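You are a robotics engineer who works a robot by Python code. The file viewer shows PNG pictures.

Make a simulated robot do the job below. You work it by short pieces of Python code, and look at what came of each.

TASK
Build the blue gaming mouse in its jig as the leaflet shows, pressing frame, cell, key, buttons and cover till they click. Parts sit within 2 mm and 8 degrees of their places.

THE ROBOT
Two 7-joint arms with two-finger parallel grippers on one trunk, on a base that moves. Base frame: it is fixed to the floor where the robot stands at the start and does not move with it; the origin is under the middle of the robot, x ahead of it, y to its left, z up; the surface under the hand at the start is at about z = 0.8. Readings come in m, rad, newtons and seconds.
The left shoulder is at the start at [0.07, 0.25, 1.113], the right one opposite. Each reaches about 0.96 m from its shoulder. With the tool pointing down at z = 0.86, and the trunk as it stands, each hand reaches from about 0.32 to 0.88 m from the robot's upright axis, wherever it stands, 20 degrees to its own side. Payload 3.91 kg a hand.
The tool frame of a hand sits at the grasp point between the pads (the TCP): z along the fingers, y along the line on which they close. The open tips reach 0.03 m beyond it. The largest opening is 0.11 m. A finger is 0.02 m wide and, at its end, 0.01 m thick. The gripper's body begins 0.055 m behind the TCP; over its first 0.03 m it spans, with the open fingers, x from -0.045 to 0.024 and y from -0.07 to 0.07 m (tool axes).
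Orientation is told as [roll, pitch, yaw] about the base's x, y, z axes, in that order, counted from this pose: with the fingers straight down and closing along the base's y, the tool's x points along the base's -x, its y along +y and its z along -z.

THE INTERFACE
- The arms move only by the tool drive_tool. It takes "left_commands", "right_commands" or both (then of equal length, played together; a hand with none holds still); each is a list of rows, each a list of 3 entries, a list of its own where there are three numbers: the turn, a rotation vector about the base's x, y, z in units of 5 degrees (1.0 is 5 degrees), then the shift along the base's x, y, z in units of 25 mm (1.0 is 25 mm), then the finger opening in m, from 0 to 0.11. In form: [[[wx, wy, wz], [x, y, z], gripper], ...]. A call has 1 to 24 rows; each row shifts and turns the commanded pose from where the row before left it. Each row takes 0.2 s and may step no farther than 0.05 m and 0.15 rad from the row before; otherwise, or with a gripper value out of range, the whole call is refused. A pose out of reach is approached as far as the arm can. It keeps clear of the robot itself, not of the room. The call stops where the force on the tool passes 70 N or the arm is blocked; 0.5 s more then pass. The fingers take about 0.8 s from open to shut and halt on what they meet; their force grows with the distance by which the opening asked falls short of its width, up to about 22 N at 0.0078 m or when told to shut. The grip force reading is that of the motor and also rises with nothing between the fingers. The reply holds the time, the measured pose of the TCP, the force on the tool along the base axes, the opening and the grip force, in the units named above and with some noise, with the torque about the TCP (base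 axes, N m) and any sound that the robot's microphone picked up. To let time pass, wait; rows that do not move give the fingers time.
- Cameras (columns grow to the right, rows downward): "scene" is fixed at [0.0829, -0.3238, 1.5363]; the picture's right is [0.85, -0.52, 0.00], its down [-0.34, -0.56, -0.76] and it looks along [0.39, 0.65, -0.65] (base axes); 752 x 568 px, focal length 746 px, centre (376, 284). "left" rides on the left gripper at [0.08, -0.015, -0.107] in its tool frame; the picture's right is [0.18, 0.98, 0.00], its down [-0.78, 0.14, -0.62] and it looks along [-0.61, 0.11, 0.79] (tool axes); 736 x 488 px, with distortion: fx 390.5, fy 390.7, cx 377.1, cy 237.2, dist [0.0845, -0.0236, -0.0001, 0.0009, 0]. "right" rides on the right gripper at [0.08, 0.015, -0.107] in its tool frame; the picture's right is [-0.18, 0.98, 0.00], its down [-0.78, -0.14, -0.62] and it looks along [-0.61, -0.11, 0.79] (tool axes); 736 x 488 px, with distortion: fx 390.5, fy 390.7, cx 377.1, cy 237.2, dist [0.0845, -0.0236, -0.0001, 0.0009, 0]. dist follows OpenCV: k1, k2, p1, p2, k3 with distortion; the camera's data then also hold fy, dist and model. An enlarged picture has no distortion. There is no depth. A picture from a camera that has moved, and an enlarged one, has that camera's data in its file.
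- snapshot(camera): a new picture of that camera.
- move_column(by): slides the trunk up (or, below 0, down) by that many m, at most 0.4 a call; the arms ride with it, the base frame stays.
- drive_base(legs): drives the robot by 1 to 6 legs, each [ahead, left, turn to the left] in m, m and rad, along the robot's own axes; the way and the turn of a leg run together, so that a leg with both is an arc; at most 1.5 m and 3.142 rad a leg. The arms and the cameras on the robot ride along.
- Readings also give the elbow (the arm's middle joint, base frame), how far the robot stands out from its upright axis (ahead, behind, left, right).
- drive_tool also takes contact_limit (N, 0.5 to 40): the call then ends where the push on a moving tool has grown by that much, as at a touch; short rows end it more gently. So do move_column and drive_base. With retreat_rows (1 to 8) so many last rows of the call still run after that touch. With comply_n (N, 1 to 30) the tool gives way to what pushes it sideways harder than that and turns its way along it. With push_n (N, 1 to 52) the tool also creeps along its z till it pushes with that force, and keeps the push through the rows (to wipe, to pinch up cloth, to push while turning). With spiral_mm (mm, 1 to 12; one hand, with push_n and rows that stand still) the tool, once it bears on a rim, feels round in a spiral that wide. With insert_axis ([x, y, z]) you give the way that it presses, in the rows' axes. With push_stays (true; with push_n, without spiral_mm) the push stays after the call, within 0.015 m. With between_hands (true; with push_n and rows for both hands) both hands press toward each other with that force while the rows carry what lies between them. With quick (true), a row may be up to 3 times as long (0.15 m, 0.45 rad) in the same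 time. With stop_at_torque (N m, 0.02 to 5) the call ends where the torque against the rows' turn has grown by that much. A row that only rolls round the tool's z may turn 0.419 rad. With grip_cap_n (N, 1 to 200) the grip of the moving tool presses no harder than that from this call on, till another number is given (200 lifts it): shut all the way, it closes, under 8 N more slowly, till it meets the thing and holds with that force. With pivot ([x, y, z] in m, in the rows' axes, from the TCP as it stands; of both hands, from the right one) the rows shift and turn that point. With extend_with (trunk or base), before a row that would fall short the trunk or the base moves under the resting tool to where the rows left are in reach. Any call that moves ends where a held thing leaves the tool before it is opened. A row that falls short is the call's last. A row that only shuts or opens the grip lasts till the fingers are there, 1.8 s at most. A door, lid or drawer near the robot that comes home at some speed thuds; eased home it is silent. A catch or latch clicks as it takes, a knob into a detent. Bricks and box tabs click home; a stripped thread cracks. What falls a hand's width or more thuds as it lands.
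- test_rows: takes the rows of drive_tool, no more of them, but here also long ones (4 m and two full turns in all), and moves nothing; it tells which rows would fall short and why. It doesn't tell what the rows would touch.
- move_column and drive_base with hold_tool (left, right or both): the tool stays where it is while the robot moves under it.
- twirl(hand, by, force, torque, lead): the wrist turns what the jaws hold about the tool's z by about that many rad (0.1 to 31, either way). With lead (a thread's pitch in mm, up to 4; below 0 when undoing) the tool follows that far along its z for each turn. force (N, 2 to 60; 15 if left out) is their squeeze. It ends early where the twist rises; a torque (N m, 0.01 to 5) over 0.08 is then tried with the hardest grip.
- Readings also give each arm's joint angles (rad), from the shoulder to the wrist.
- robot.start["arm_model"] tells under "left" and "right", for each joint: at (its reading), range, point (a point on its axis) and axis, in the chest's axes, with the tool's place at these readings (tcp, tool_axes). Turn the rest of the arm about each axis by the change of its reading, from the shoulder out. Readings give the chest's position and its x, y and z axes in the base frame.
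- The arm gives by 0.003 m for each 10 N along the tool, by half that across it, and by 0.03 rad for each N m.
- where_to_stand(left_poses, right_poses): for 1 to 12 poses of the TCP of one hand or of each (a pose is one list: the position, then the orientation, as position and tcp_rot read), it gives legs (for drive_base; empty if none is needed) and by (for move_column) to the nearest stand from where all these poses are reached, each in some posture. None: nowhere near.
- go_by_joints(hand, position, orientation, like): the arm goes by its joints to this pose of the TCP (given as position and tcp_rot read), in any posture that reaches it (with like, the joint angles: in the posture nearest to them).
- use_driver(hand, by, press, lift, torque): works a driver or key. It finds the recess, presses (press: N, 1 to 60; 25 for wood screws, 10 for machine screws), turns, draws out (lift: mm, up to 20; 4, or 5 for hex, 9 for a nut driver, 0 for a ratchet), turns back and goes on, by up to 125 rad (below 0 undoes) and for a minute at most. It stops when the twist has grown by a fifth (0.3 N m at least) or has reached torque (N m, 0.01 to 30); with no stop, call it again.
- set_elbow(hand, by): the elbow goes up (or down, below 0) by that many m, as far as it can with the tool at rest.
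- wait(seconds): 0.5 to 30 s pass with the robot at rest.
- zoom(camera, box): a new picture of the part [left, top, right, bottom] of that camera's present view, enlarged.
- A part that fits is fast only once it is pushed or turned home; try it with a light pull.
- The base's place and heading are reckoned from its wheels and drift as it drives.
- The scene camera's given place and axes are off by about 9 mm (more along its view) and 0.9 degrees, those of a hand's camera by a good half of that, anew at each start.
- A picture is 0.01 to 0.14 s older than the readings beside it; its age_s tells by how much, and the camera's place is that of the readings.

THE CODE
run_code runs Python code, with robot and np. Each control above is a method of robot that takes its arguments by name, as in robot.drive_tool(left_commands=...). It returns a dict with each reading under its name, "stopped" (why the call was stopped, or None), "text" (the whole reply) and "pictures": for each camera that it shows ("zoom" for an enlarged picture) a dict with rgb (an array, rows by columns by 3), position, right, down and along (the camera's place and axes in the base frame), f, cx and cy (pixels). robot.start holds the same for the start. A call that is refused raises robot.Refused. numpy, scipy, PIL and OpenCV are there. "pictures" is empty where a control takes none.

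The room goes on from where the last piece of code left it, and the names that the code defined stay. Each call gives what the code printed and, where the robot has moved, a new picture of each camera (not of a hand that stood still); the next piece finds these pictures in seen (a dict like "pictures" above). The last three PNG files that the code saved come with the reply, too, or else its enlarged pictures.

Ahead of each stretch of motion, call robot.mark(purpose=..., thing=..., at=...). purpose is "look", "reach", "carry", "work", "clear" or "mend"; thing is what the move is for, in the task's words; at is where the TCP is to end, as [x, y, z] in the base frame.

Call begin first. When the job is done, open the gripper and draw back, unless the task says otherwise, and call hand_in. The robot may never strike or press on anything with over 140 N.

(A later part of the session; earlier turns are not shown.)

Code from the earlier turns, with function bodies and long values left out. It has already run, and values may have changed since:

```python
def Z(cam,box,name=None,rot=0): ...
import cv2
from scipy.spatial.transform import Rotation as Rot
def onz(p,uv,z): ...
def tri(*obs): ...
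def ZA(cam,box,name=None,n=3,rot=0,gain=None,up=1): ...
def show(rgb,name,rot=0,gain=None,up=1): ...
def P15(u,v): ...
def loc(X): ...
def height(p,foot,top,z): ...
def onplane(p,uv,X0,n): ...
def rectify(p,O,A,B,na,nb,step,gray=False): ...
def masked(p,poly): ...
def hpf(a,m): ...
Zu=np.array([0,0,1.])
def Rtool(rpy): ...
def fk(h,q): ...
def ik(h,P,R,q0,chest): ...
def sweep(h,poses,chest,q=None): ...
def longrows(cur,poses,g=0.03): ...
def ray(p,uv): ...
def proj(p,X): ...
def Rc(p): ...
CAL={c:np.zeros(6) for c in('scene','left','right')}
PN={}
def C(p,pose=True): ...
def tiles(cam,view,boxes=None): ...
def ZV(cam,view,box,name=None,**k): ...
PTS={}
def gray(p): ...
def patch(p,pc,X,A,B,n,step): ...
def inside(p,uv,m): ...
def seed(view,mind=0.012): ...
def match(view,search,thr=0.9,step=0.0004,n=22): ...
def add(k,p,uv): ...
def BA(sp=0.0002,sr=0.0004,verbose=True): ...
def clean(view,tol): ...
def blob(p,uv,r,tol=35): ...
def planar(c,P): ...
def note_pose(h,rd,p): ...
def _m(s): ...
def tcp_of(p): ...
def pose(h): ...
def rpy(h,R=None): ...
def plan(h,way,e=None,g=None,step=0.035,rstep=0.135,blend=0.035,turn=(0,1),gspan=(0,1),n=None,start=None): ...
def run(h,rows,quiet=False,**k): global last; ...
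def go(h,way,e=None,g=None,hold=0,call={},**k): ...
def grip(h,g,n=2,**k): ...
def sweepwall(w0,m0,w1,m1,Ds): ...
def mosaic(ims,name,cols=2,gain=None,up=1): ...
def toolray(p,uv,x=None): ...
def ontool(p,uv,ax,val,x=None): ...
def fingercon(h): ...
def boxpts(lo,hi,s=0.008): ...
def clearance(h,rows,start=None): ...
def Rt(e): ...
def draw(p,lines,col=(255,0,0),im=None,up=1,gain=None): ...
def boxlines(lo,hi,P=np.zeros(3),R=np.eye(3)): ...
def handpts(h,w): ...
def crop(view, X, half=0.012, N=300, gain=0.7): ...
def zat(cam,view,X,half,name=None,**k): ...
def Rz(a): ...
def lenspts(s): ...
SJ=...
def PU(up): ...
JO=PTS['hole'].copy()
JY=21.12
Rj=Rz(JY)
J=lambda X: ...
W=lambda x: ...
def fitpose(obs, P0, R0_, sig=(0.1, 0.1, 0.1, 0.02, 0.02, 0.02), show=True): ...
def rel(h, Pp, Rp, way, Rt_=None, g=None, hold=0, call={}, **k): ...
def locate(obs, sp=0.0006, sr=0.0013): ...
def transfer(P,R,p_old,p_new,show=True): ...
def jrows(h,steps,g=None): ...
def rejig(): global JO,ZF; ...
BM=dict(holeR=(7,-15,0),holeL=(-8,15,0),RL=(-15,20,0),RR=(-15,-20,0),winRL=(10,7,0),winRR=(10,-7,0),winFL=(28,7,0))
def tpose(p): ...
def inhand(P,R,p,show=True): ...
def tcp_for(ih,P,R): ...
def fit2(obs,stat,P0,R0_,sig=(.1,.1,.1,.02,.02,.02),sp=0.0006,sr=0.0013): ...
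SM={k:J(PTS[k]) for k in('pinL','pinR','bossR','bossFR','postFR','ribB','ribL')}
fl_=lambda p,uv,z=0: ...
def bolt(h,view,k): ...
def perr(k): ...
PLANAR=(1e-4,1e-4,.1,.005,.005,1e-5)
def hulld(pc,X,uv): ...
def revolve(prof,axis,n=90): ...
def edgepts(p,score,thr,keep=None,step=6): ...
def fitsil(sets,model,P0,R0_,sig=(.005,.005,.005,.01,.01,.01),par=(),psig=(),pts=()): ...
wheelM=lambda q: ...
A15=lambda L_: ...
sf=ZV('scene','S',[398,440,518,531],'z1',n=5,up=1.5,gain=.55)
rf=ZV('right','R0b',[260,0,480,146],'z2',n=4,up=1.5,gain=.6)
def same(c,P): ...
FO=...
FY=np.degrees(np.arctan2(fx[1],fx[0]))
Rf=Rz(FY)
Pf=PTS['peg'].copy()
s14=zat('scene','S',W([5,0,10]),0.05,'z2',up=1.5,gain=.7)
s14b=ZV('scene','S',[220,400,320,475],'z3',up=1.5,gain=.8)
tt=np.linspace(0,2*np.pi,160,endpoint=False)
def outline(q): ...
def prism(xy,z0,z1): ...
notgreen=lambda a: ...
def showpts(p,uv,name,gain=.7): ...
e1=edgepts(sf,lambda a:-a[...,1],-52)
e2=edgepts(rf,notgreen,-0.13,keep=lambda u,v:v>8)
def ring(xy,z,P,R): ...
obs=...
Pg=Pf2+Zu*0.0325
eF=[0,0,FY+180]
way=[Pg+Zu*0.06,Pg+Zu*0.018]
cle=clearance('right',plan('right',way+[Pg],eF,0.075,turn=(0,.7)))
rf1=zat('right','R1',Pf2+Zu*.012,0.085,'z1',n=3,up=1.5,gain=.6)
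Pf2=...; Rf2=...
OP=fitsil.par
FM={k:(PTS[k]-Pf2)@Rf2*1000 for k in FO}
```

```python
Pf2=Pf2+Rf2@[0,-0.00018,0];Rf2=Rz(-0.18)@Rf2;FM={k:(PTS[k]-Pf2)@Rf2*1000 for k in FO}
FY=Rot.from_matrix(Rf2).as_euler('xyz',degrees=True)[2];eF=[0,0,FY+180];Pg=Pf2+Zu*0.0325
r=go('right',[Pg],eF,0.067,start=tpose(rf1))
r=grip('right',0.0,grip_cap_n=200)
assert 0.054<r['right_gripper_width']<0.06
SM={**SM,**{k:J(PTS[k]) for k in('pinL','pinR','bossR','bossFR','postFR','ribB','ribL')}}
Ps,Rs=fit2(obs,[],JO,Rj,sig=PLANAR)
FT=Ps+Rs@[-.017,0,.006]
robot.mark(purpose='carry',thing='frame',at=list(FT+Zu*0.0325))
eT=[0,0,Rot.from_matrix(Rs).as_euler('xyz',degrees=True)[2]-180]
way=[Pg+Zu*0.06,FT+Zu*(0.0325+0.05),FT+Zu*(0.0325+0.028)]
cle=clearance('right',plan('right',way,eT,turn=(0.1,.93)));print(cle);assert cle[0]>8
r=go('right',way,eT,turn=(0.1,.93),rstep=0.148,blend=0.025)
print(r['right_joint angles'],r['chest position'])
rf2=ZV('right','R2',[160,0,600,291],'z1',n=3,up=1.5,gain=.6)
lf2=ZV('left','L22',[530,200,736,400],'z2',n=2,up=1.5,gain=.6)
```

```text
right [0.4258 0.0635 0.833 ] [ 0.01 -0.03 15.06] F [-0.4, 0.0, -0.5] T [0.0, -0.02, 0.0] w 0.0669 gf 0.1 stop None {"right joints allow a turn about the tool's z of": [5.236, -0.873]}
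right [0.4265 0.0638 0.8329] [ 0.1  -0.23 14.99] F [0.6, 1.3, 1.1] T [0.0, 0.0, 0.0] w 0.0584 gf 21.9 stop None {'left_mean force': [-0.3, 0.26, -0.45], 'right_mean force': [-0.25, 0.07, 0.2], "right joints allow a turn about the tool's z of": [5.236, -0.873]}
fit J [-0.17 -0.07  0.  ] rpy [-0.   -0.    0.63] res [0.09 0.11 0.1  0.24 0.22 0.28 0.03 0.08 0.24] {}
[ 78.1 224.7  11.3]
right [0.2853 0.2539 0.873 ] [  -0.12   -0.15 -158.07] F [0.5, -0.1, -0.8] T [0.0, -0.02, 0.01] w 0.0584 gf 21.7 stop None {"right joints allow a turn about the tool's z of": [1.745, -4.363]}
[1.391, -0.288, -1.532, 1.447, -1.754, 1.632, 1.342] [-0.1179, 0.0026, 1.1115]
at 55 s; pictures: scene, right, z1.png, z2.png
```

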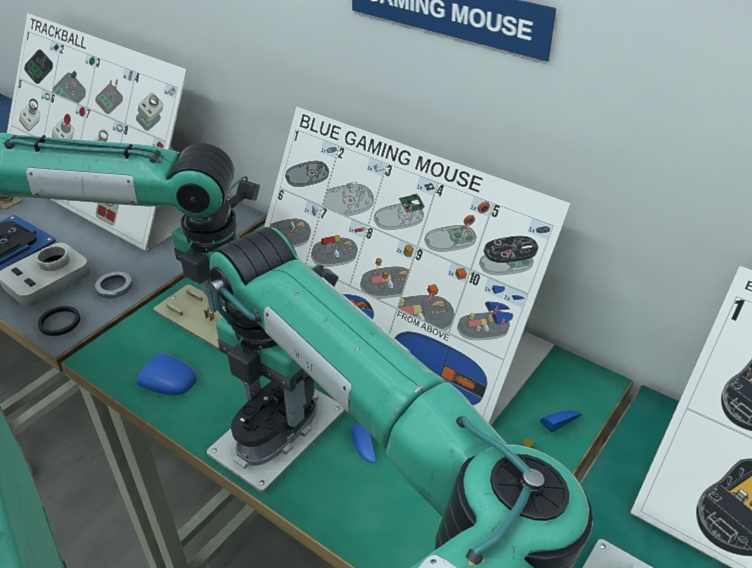

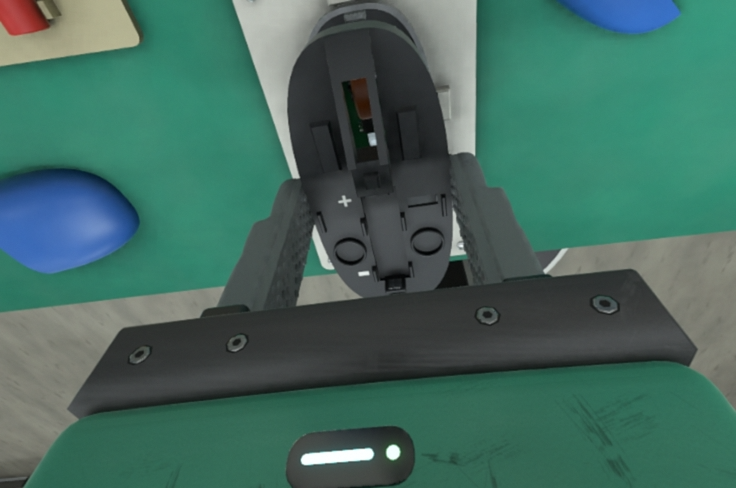

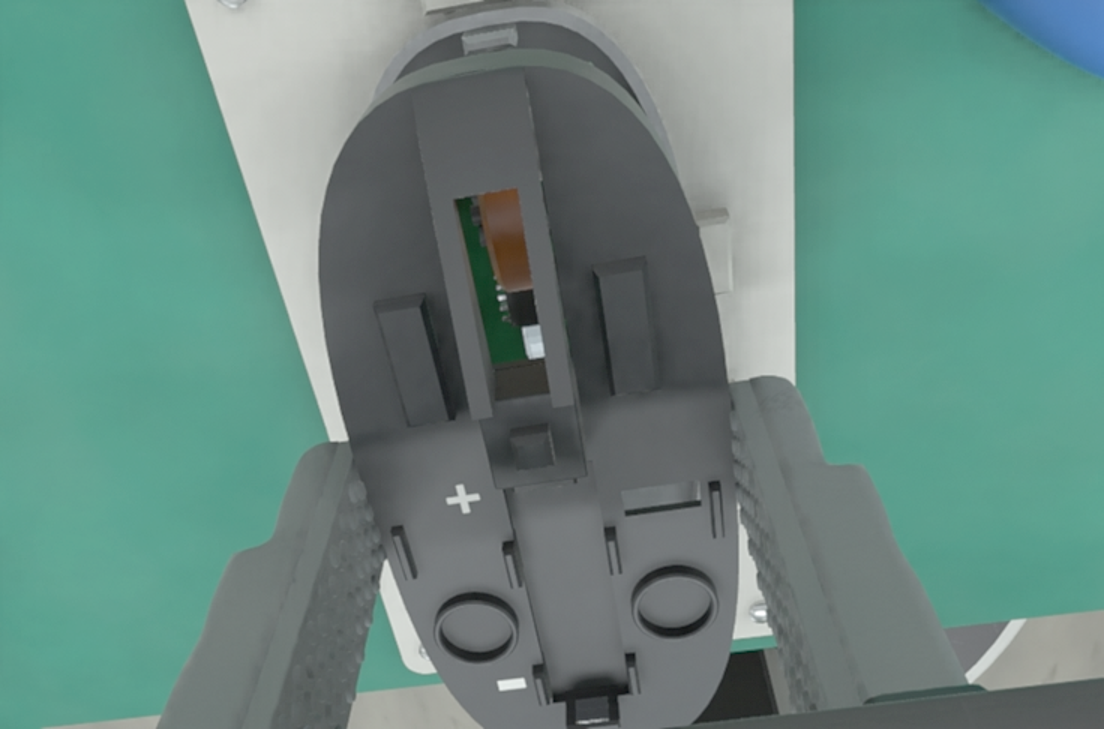

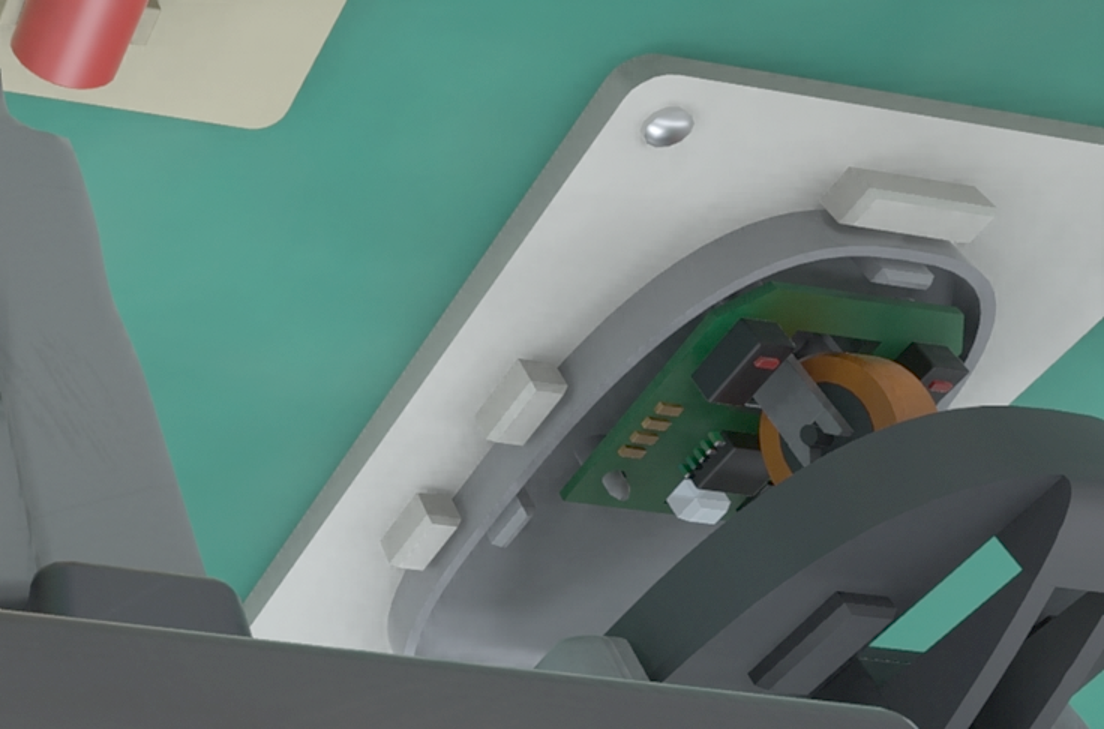

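```python
sf2=ZV('scene','S',[215,380,335,471],'z1',n=4,up=1.5,gain=.55)
ZA('scene',[450,275,535,345],'z2',up=1.3);
```

```text
at 55 s; pictures: z1.png, z2.png
```

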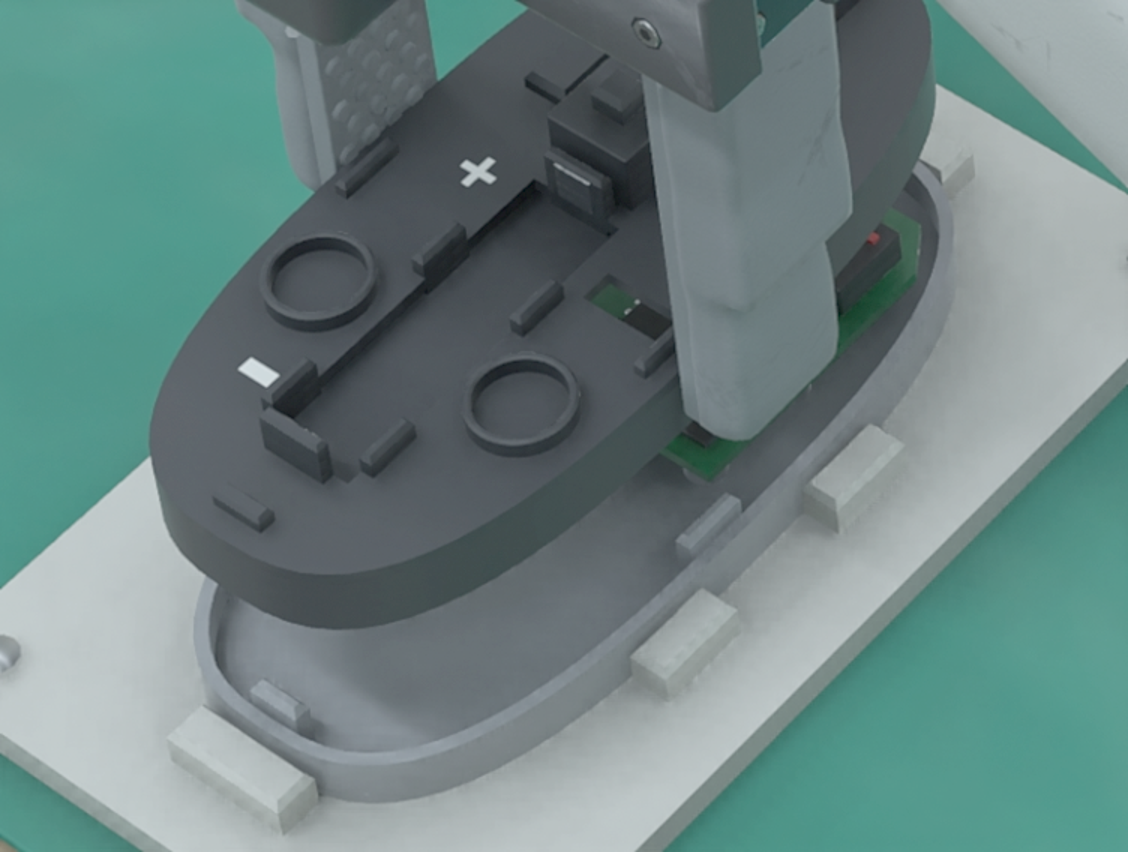

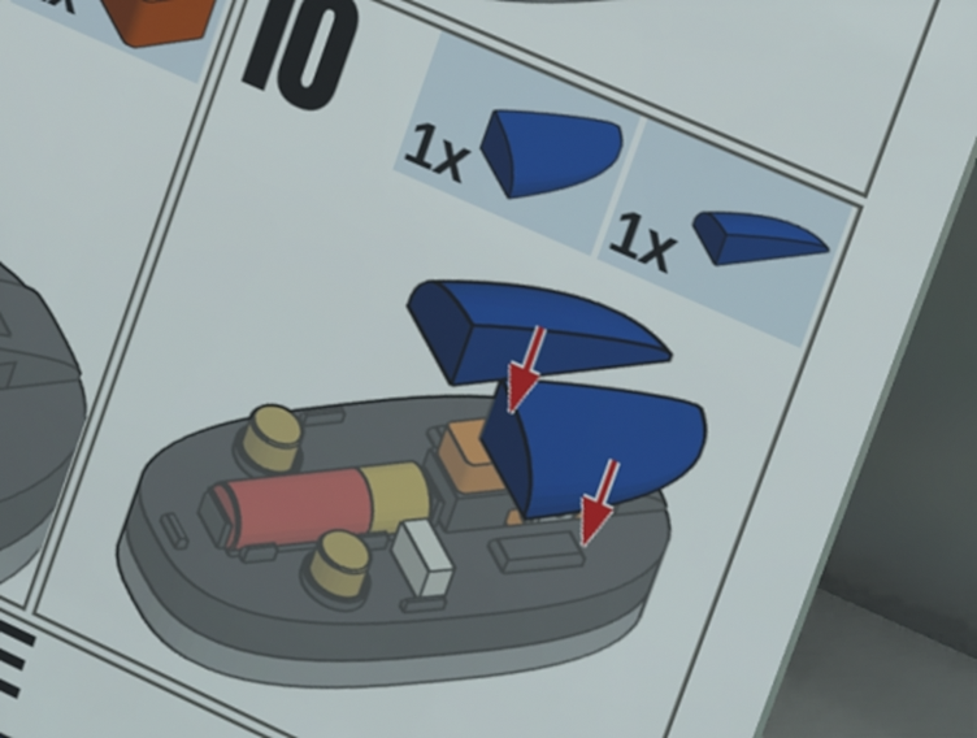

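```python
Pbd,Rbd=fit2([(s14,P15(*uv),BM[k]) for k,uv in dict(RL=(258,498),RR=(598,705),winRL=(556,387),winRR=(673,455),redR=(841,338)).items()],[],W([0,0,6.6]),Rj,sig=PLANAR)
for k in BM: PTS['B'+k]=Pbd+Rbd@BM[k]/1000
mk=lambda p,D,M:[(p,P15(*uv),M[k]) for k,uv in D.items()]
ms_=lambda p,D:[(p,P15(*uv),k) for k,uv in D.items()]
oR=dict(plus=(463,499),minus=(511,684),wwR=(517,188),wwL=(453,199),slOF=(699,480),slOR=(701,504),slIR=(623,516),slIF=(621,491),ringR=(675,607),ringL=(477,633),padL=(374,303),padR=(646,256))
obsF=mk(rf2,oR,FM)+mk(sf2,dict(plus=(478,172),minus=(258,372),ringL=(318,276),ringR=(521,399),slIR=(584,295),slIF=(609,273)),FM)+mk(lf2,dict(padL=(838,591)),FM)
st=ms_(lf2,dict(boltFL=(668,126),blkNR=(975,186),BredL=(767,363),BredR=(941,386),BRL=(562,499)))+ms_(rf2,dict(boltRR=(759,612)))
Pq,Rq=fit2(obsF,st,FT+Zu*.028,Rs);ihf=inhand(Pq,Rq,rf2);print(J(FT))
OL=outline(OP[:5])
for p,n_ in((sf2,'z1'),(lf2,'z2'),(rf2,'z3')):
    im=draw(p,[ring(OL,z,Pq,Rq) for z in(0,11.2)],up=1.5,gain=.55);show(draw(p,[ring(OL,0,FT,Rs)],(255,255,0),im,up=1.5),n_)
```

```text
fit J [ 0.21 -0.17  6.6 ] rpy [-0.   -0.    0.62] res [0.1  0.14 0.22 0.08 0.17] {}
fit J [-17.91  -0.42  34.69] rpy [ 0.13 -0.11  0.94] res [0.17 0.06 0.09 0.11 0.13 0.23 0.22 0.13 0.17 0.25 0.1  0.16 0.12 0.29 0.32 0.37 0.23 0.5  0.29 0.28 0.2  0.2  0.2  0.18 0.35] {'L22': array([ 2.7, -0.4,  1.5, -0. ,  1. ,  1.4]), 'R2': array([ 2. ,  3.4, -0.8, -0.8,  0.8, -0.9])}
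in hand [-0.18  0.02 32.55] [  0.15  -0.17 179.97]
[-17.1692  -0.2545   6.    ]
at 55 s; pictures: z1.png, z2.png, z3.png
```

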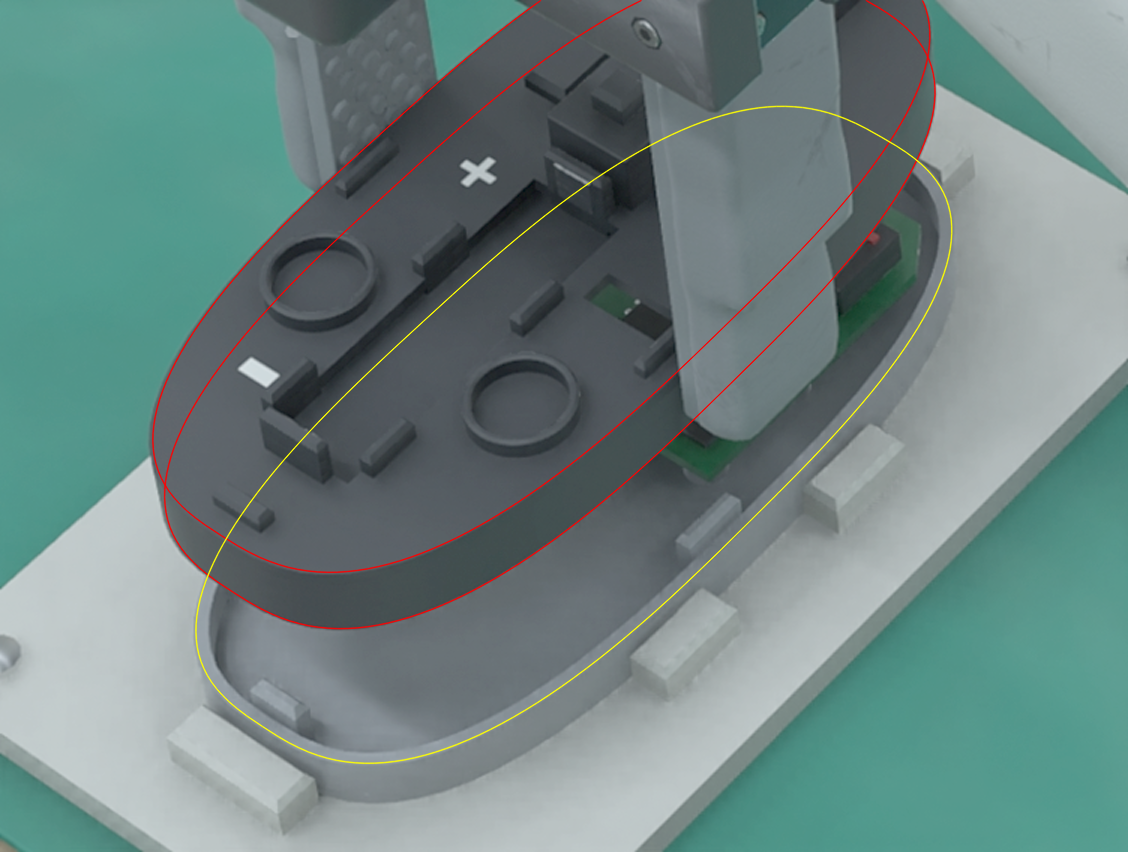

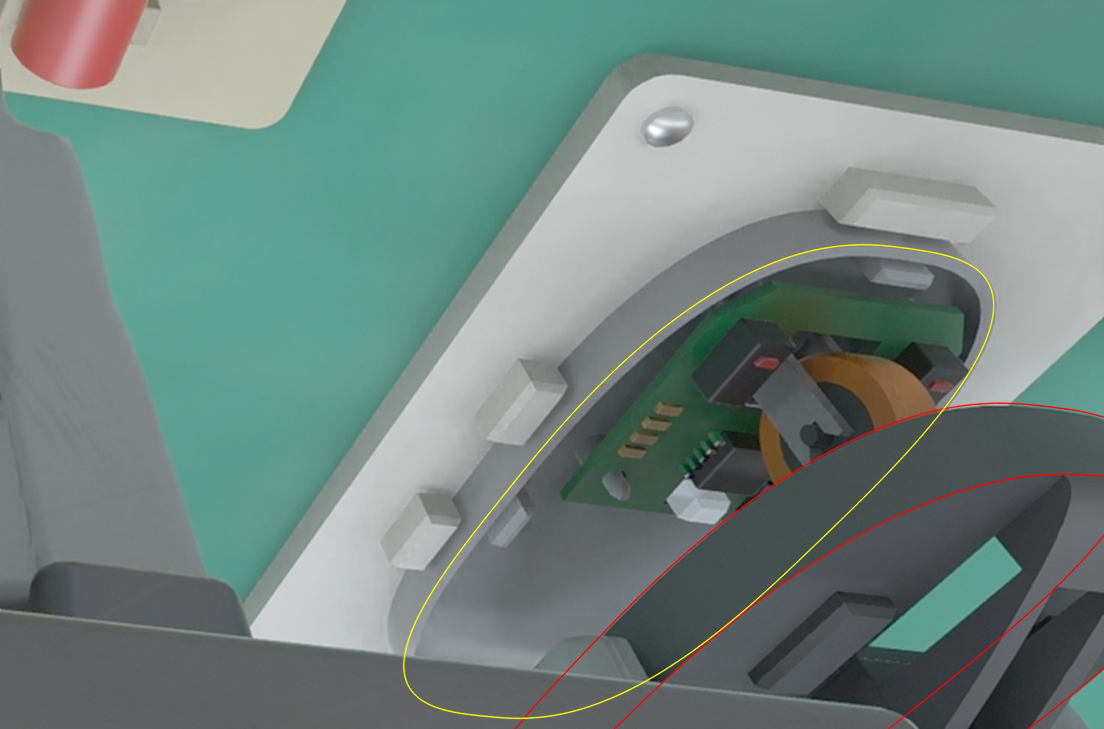

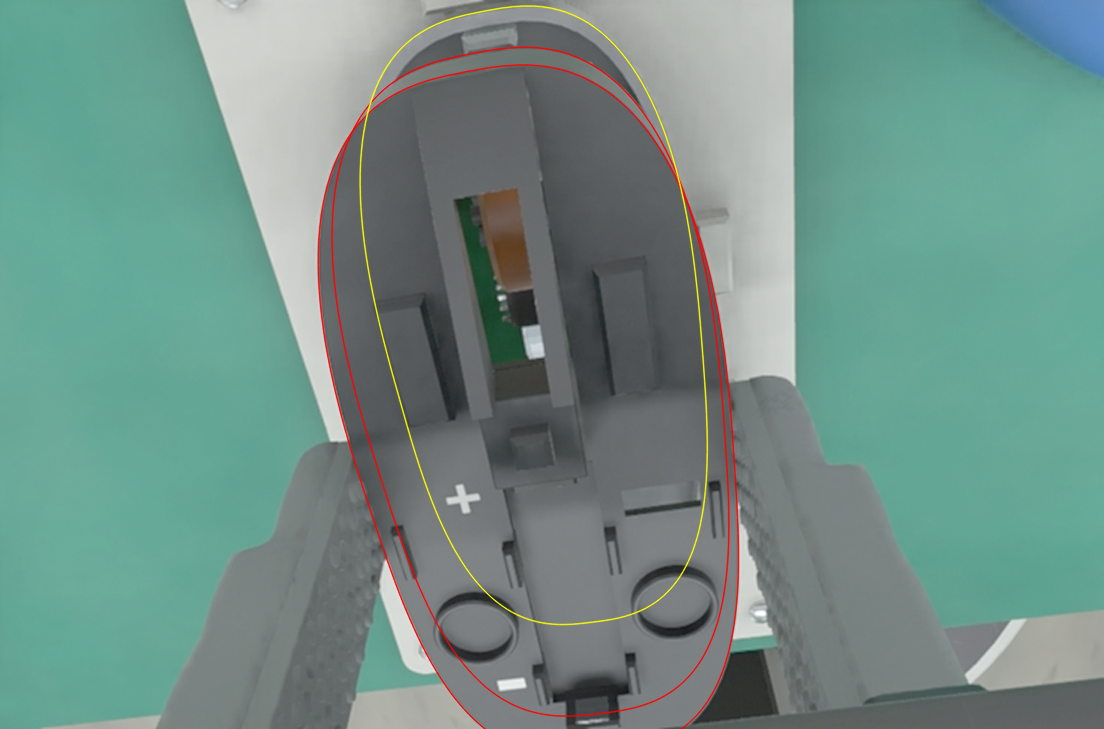

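```python
r=run('right',jrows('right',[(0.85,0.2,-3,-0.3),(0,0,-4.5),(0,0,-4.5),(0,0,-4),(0,0,-3),(0,0,-2.2),(0,0,-1.8)]),contact_limit=3)
def look3(vr,vl):
    return ZV('right',vr,[160,0,600,291],'z1',n=2,up=1.5,gain=.6),ZV('left',vl,[530,200,736,400],'z2',n=2,up=1.5,gain=.6),ZV('scene','S',[215,380,335,471],'z3',n=3,up=1.5,gain=.55)
rf3,lf3,sf3=look3('R3','L23')
```

```text
right [0.2865 0.2551 0.8526] [  -0.21   -0.19 -158.45] F [0.3, -0.4, -0.6] T [0.0, 0.0, -0.03] w 0.0584 gf 21.1 stop None {"right joints allow a turn about the tool's z of": [1.745, -4.363]}
at 57 s; pictures: scene, right, z1.png, z2.png, z3.png
```

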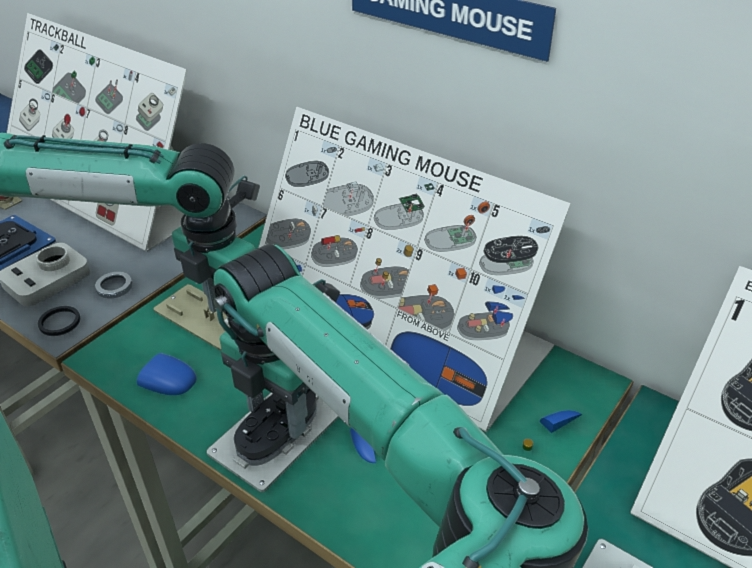

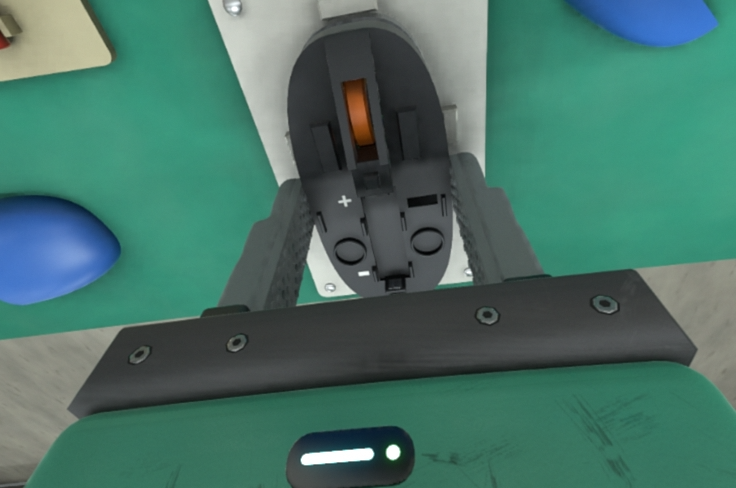

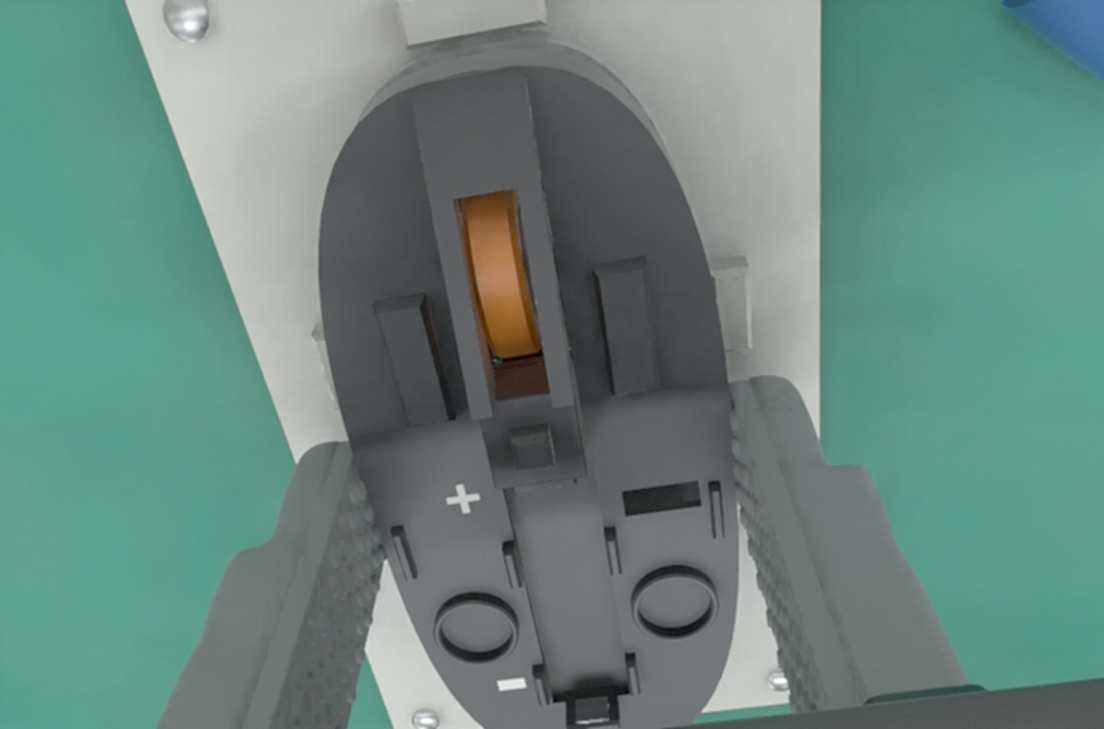

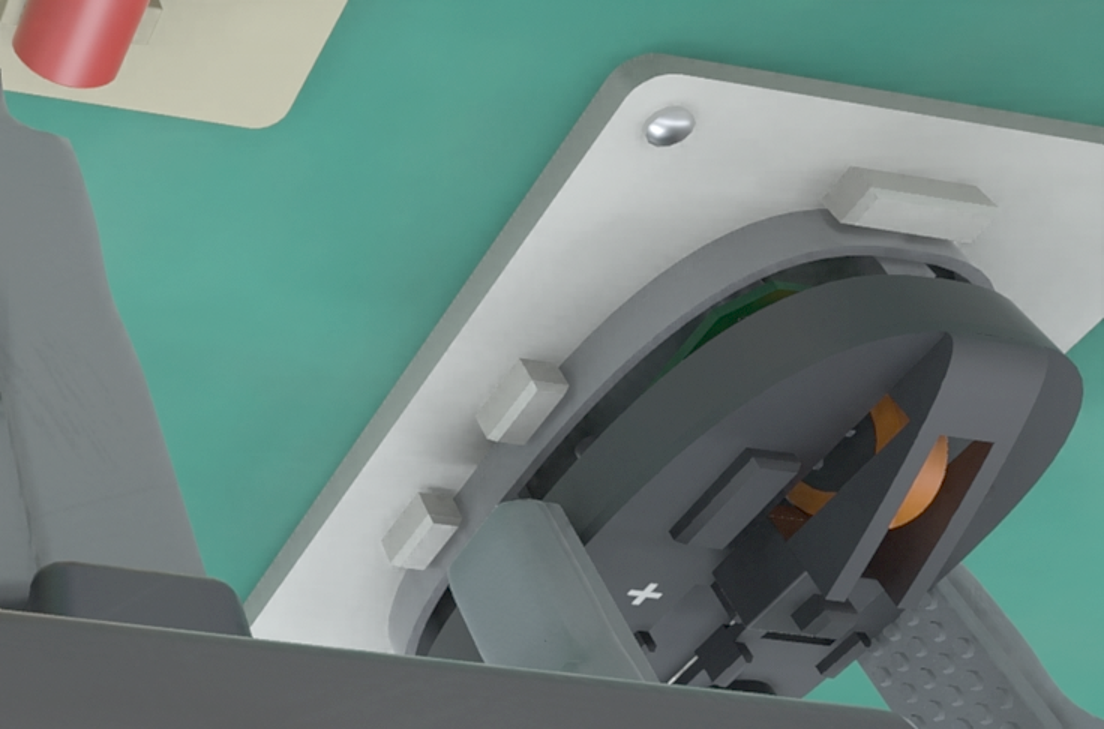

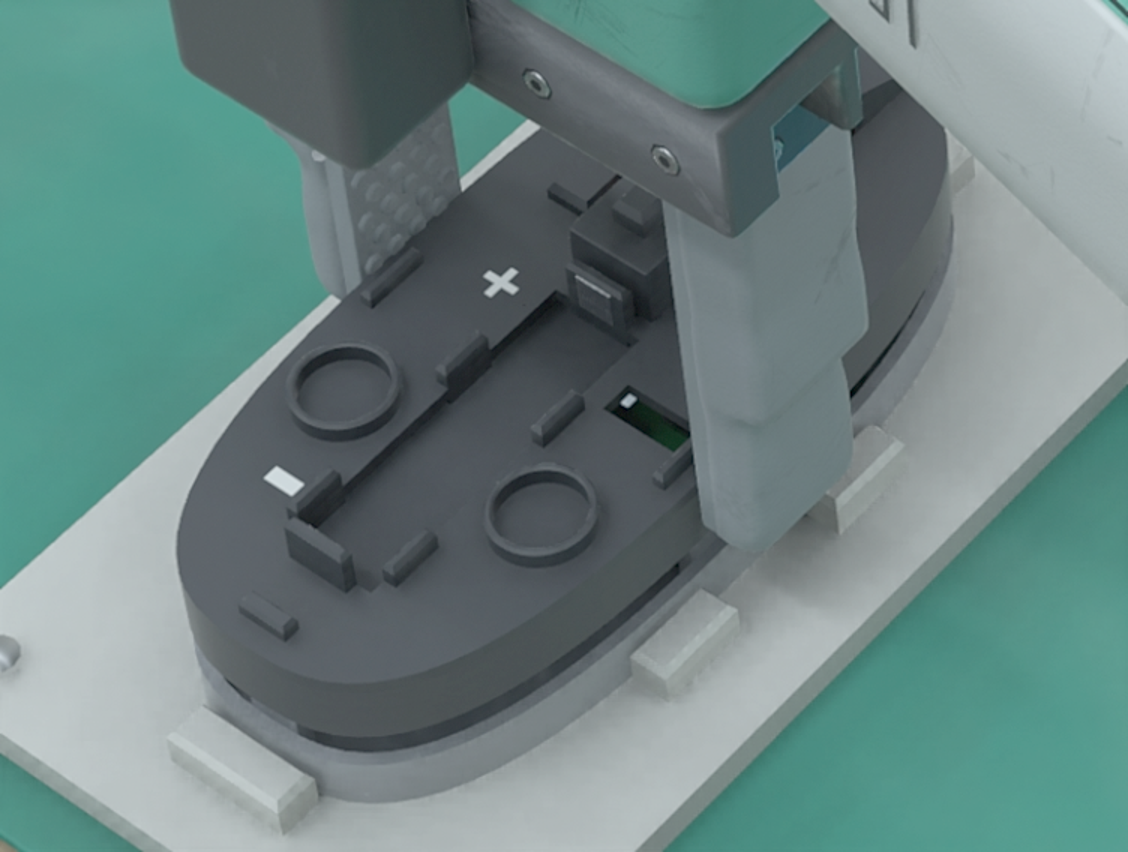

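```python
PTS['boltRL']=PTS['boltRR']+PTS['boltFL']-PTS['boltFR']
obsF=mk(rf3,oR,FM)+mk(sf3,dict(plus=(501,282),minus=(284,481),ringL=(344,386),ringR=(542,510),slIR=(604,407),slIF=(629,385)),FM)+mk(lf3,dict(padL=(747,447),plus=(645,594),wwL=(939,435),wwR=(995,442)),FM)
st=ms_(lf3,dict(boltFL=(669.5,126),blkNR=(976.5,186)))+[(lf3,P15(768.5,363),'BredL'),(lf3,P15(942.5,386),'BredR'),(lf3,P15(563.5,499),'BRL')]+ms_(rf3,dict(boltFL=(186,18),boltRL=(425,719)))
Pq,Rq=fit2(obsF,st,FT+Zu*.006,Rs);ihf=inhand(Pq,Rq,rf3);print(J(FT)-J(Pq))
```

```text
fit J [-17.17  -0.54  11.89] rpy [0.11 0.05 0.43] res [0.11 0.08 0.16 0.15 0.12 0.22 0.25 0.15 0.18 0.27 0.02 0.22 0.09 0.28 0.21 0.38 0.11 0.41 0.41 0.06 0.1  0.31 0.23 0.27 0.2  0.15 0.17 0.2  0.16] {'L23': array([ 2.2, -1.1,  1.2,  0.3,  0.9,  1.6]), 'R3': array([ 1. ,  0.3,  1. ,  0.6, -0.3,  0.8])}
in hand [-0.41  0.04 32.92] [  -0.05   -0.09 -179.97]
[-0.0006  0.2859 -5.89  ]
at 57 s; pictures: none, as the robot has not moved
```

```python
r=run('right',jrows('right',[(0,0.3,-1.2,0.2),(0,0,-1.2),(0,0,-1.2),(0,0,-1.2),(0,0,-1),(0,0,-1),(0,0,-1)]),contact_limit=5)
print(J(r['right_position']),J(FT)+[0,0,32.8])
rf4,lf4,sf4=look3('R4','L24')
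```

```text
right [0.2867 0.2559 0.8449] [  -0.03   -0.16 -157.95] F [0.3, 0.2, 1.3] T [0.01, -0.02, 0.02] w 0.0584 gf 22.0 stop stopped in row 7 (right hand): the force on the tool changed by as much as was asked; the commanded pose now lies on the row's line, as far along as the tool got {"right joints allow a turn about the tool's z of": [1.745, -4.189], 'heard': 'snap', 'stopped in row 7 (right hand)': "the force on the tool changed by as much as was asked; the commanded pose now lies on the row's line, as far along as the tool got"}
[-14.8752  -1.3855  38.0023] [-17.1692  -0.2545  38.8   ]
at 59 s; pictures: scene, right, z1.png, z2.png, z3.png
```

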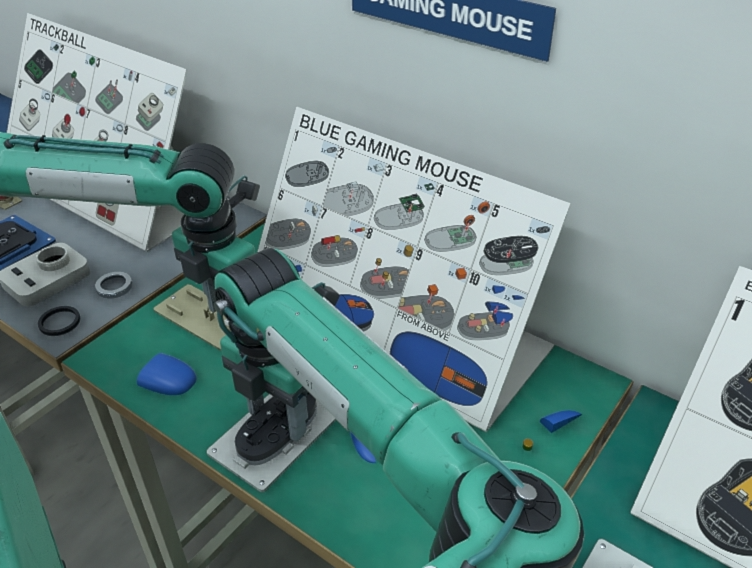

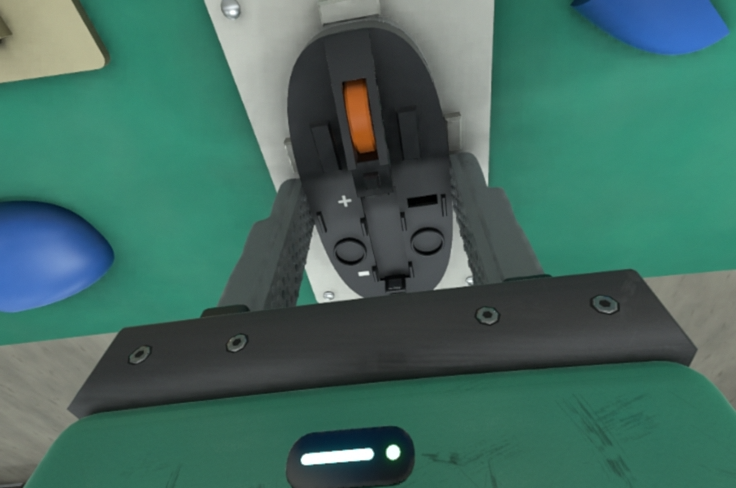

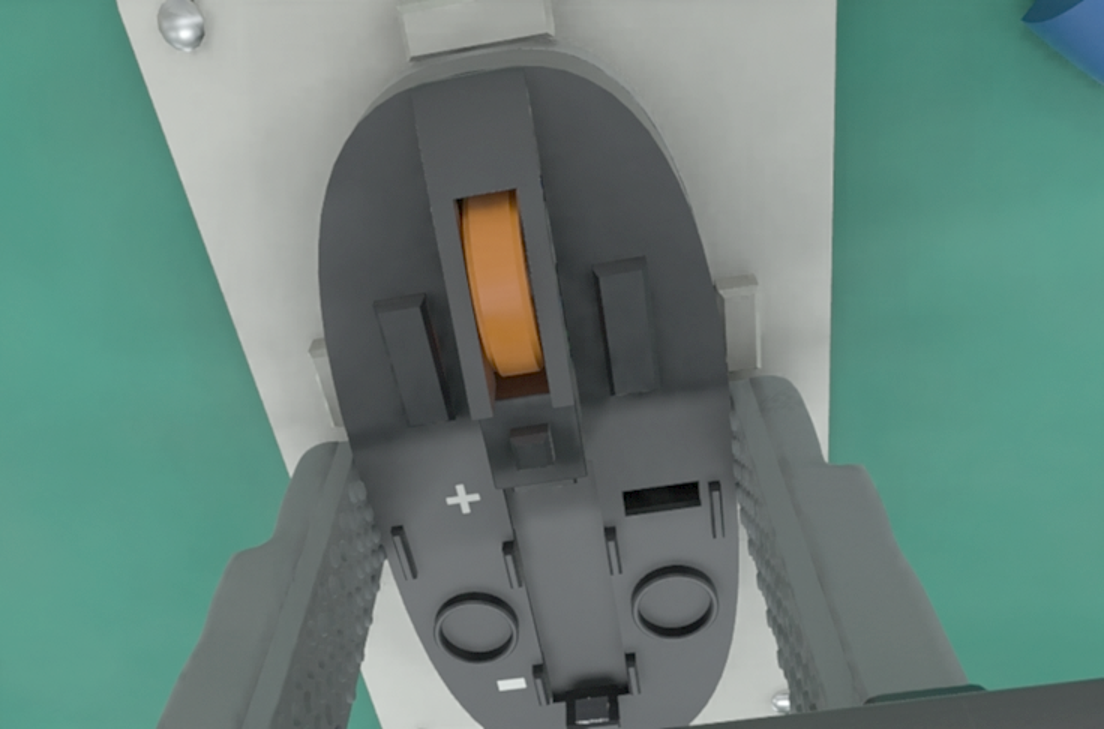

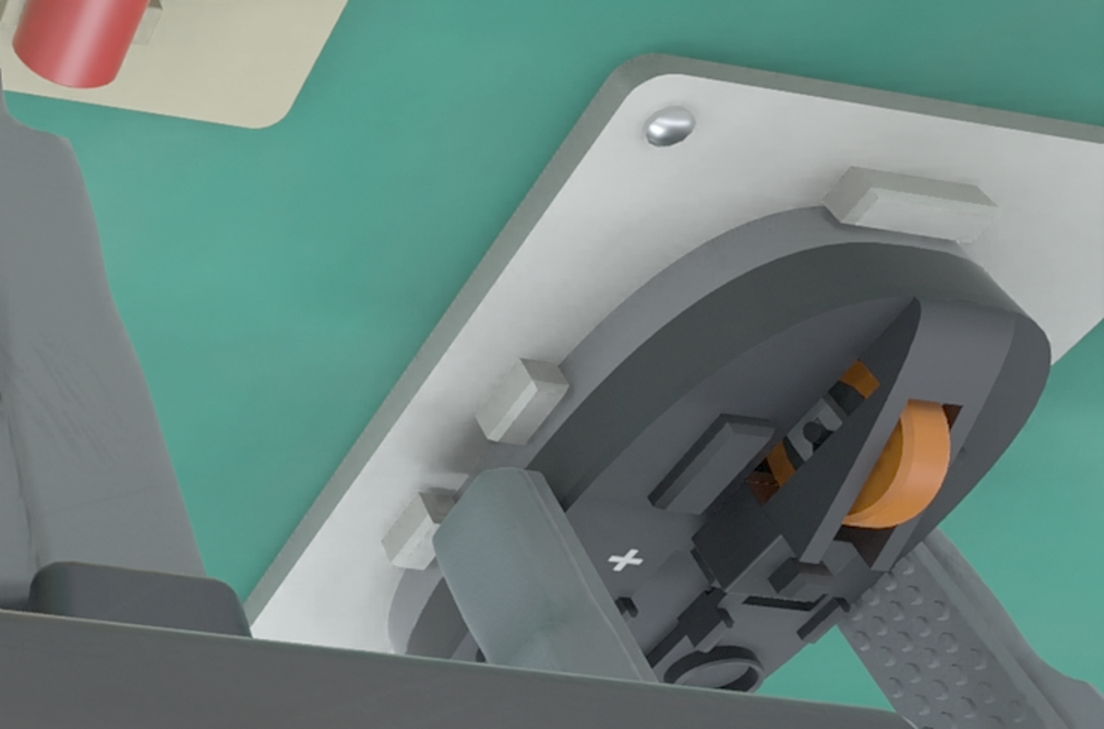

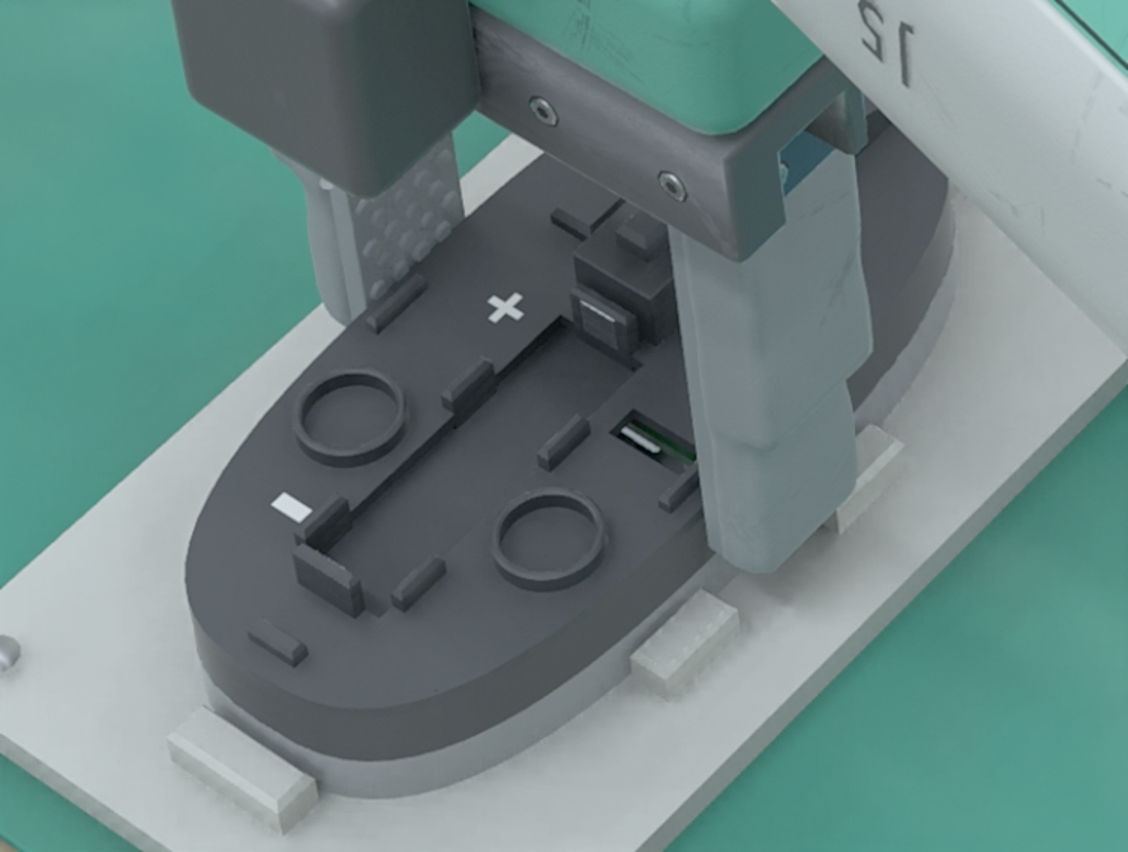

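```python
robot.mark(purpose='work',thing='frame',at=list(FT+Zu*0.0325))
r=run('right',jrows('right',[(0,0,-1),(0,0,-1),(0,0,-1),(0,0,-1)]),contact_limit=9)
print(J(r['right_position']))
fz=r['right_force'][2]
r=run('right',jrows('right',[(0,0,0.6+0.15*fz),(0,0,0.6+0.15*fz),(0,0,0),(0,0,0)]))
rf5,lf5,sf5=look3('R5','L25')
mosaic([draw(p,[],gain=.55)[250:,50:500] for p in(sf4,sf5)],'z3',up=1.4)
```

```text
right [0.2868 0.2559 0.8449] [  -0.04   -0.17 -157.94] F [0.1, -0.6, 0.9] T [0.02, 0.0, 0.03] w 0.0584 gf 22.2 stop stopped in row 4 (right hand): the force on the tool changed by as much as was asked; the commanded pose now lies on the row's line, as far along as the tool got {"right joints allow a turn about the tool's z of": [1.745, -4.189], 'stopped in row 4 (right hand)': "the force on the tool changed by as much as was asked; the commanded pose now lies on the row's line, as far along as the tool got"}
[-14.818   -1.5148  38.0023]
right [0.2869 0.2558 0.845 ] [  -0.03   -0.19 -157.94] F [-1.5, 0.8, 0.2] T [0.02, 0.0, 0.01] w 0.0584 gf 22.3 stop None {'left_mean force': [0.11, 0.14, -0.1], 'right_mean force': [-1.01, 0.17, 1.18], "right joints allow a turn about the tool's z of": [1.745, -4.189]}
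at 62 s; pictures: scene, z1.png, z2.png, z3.png
```

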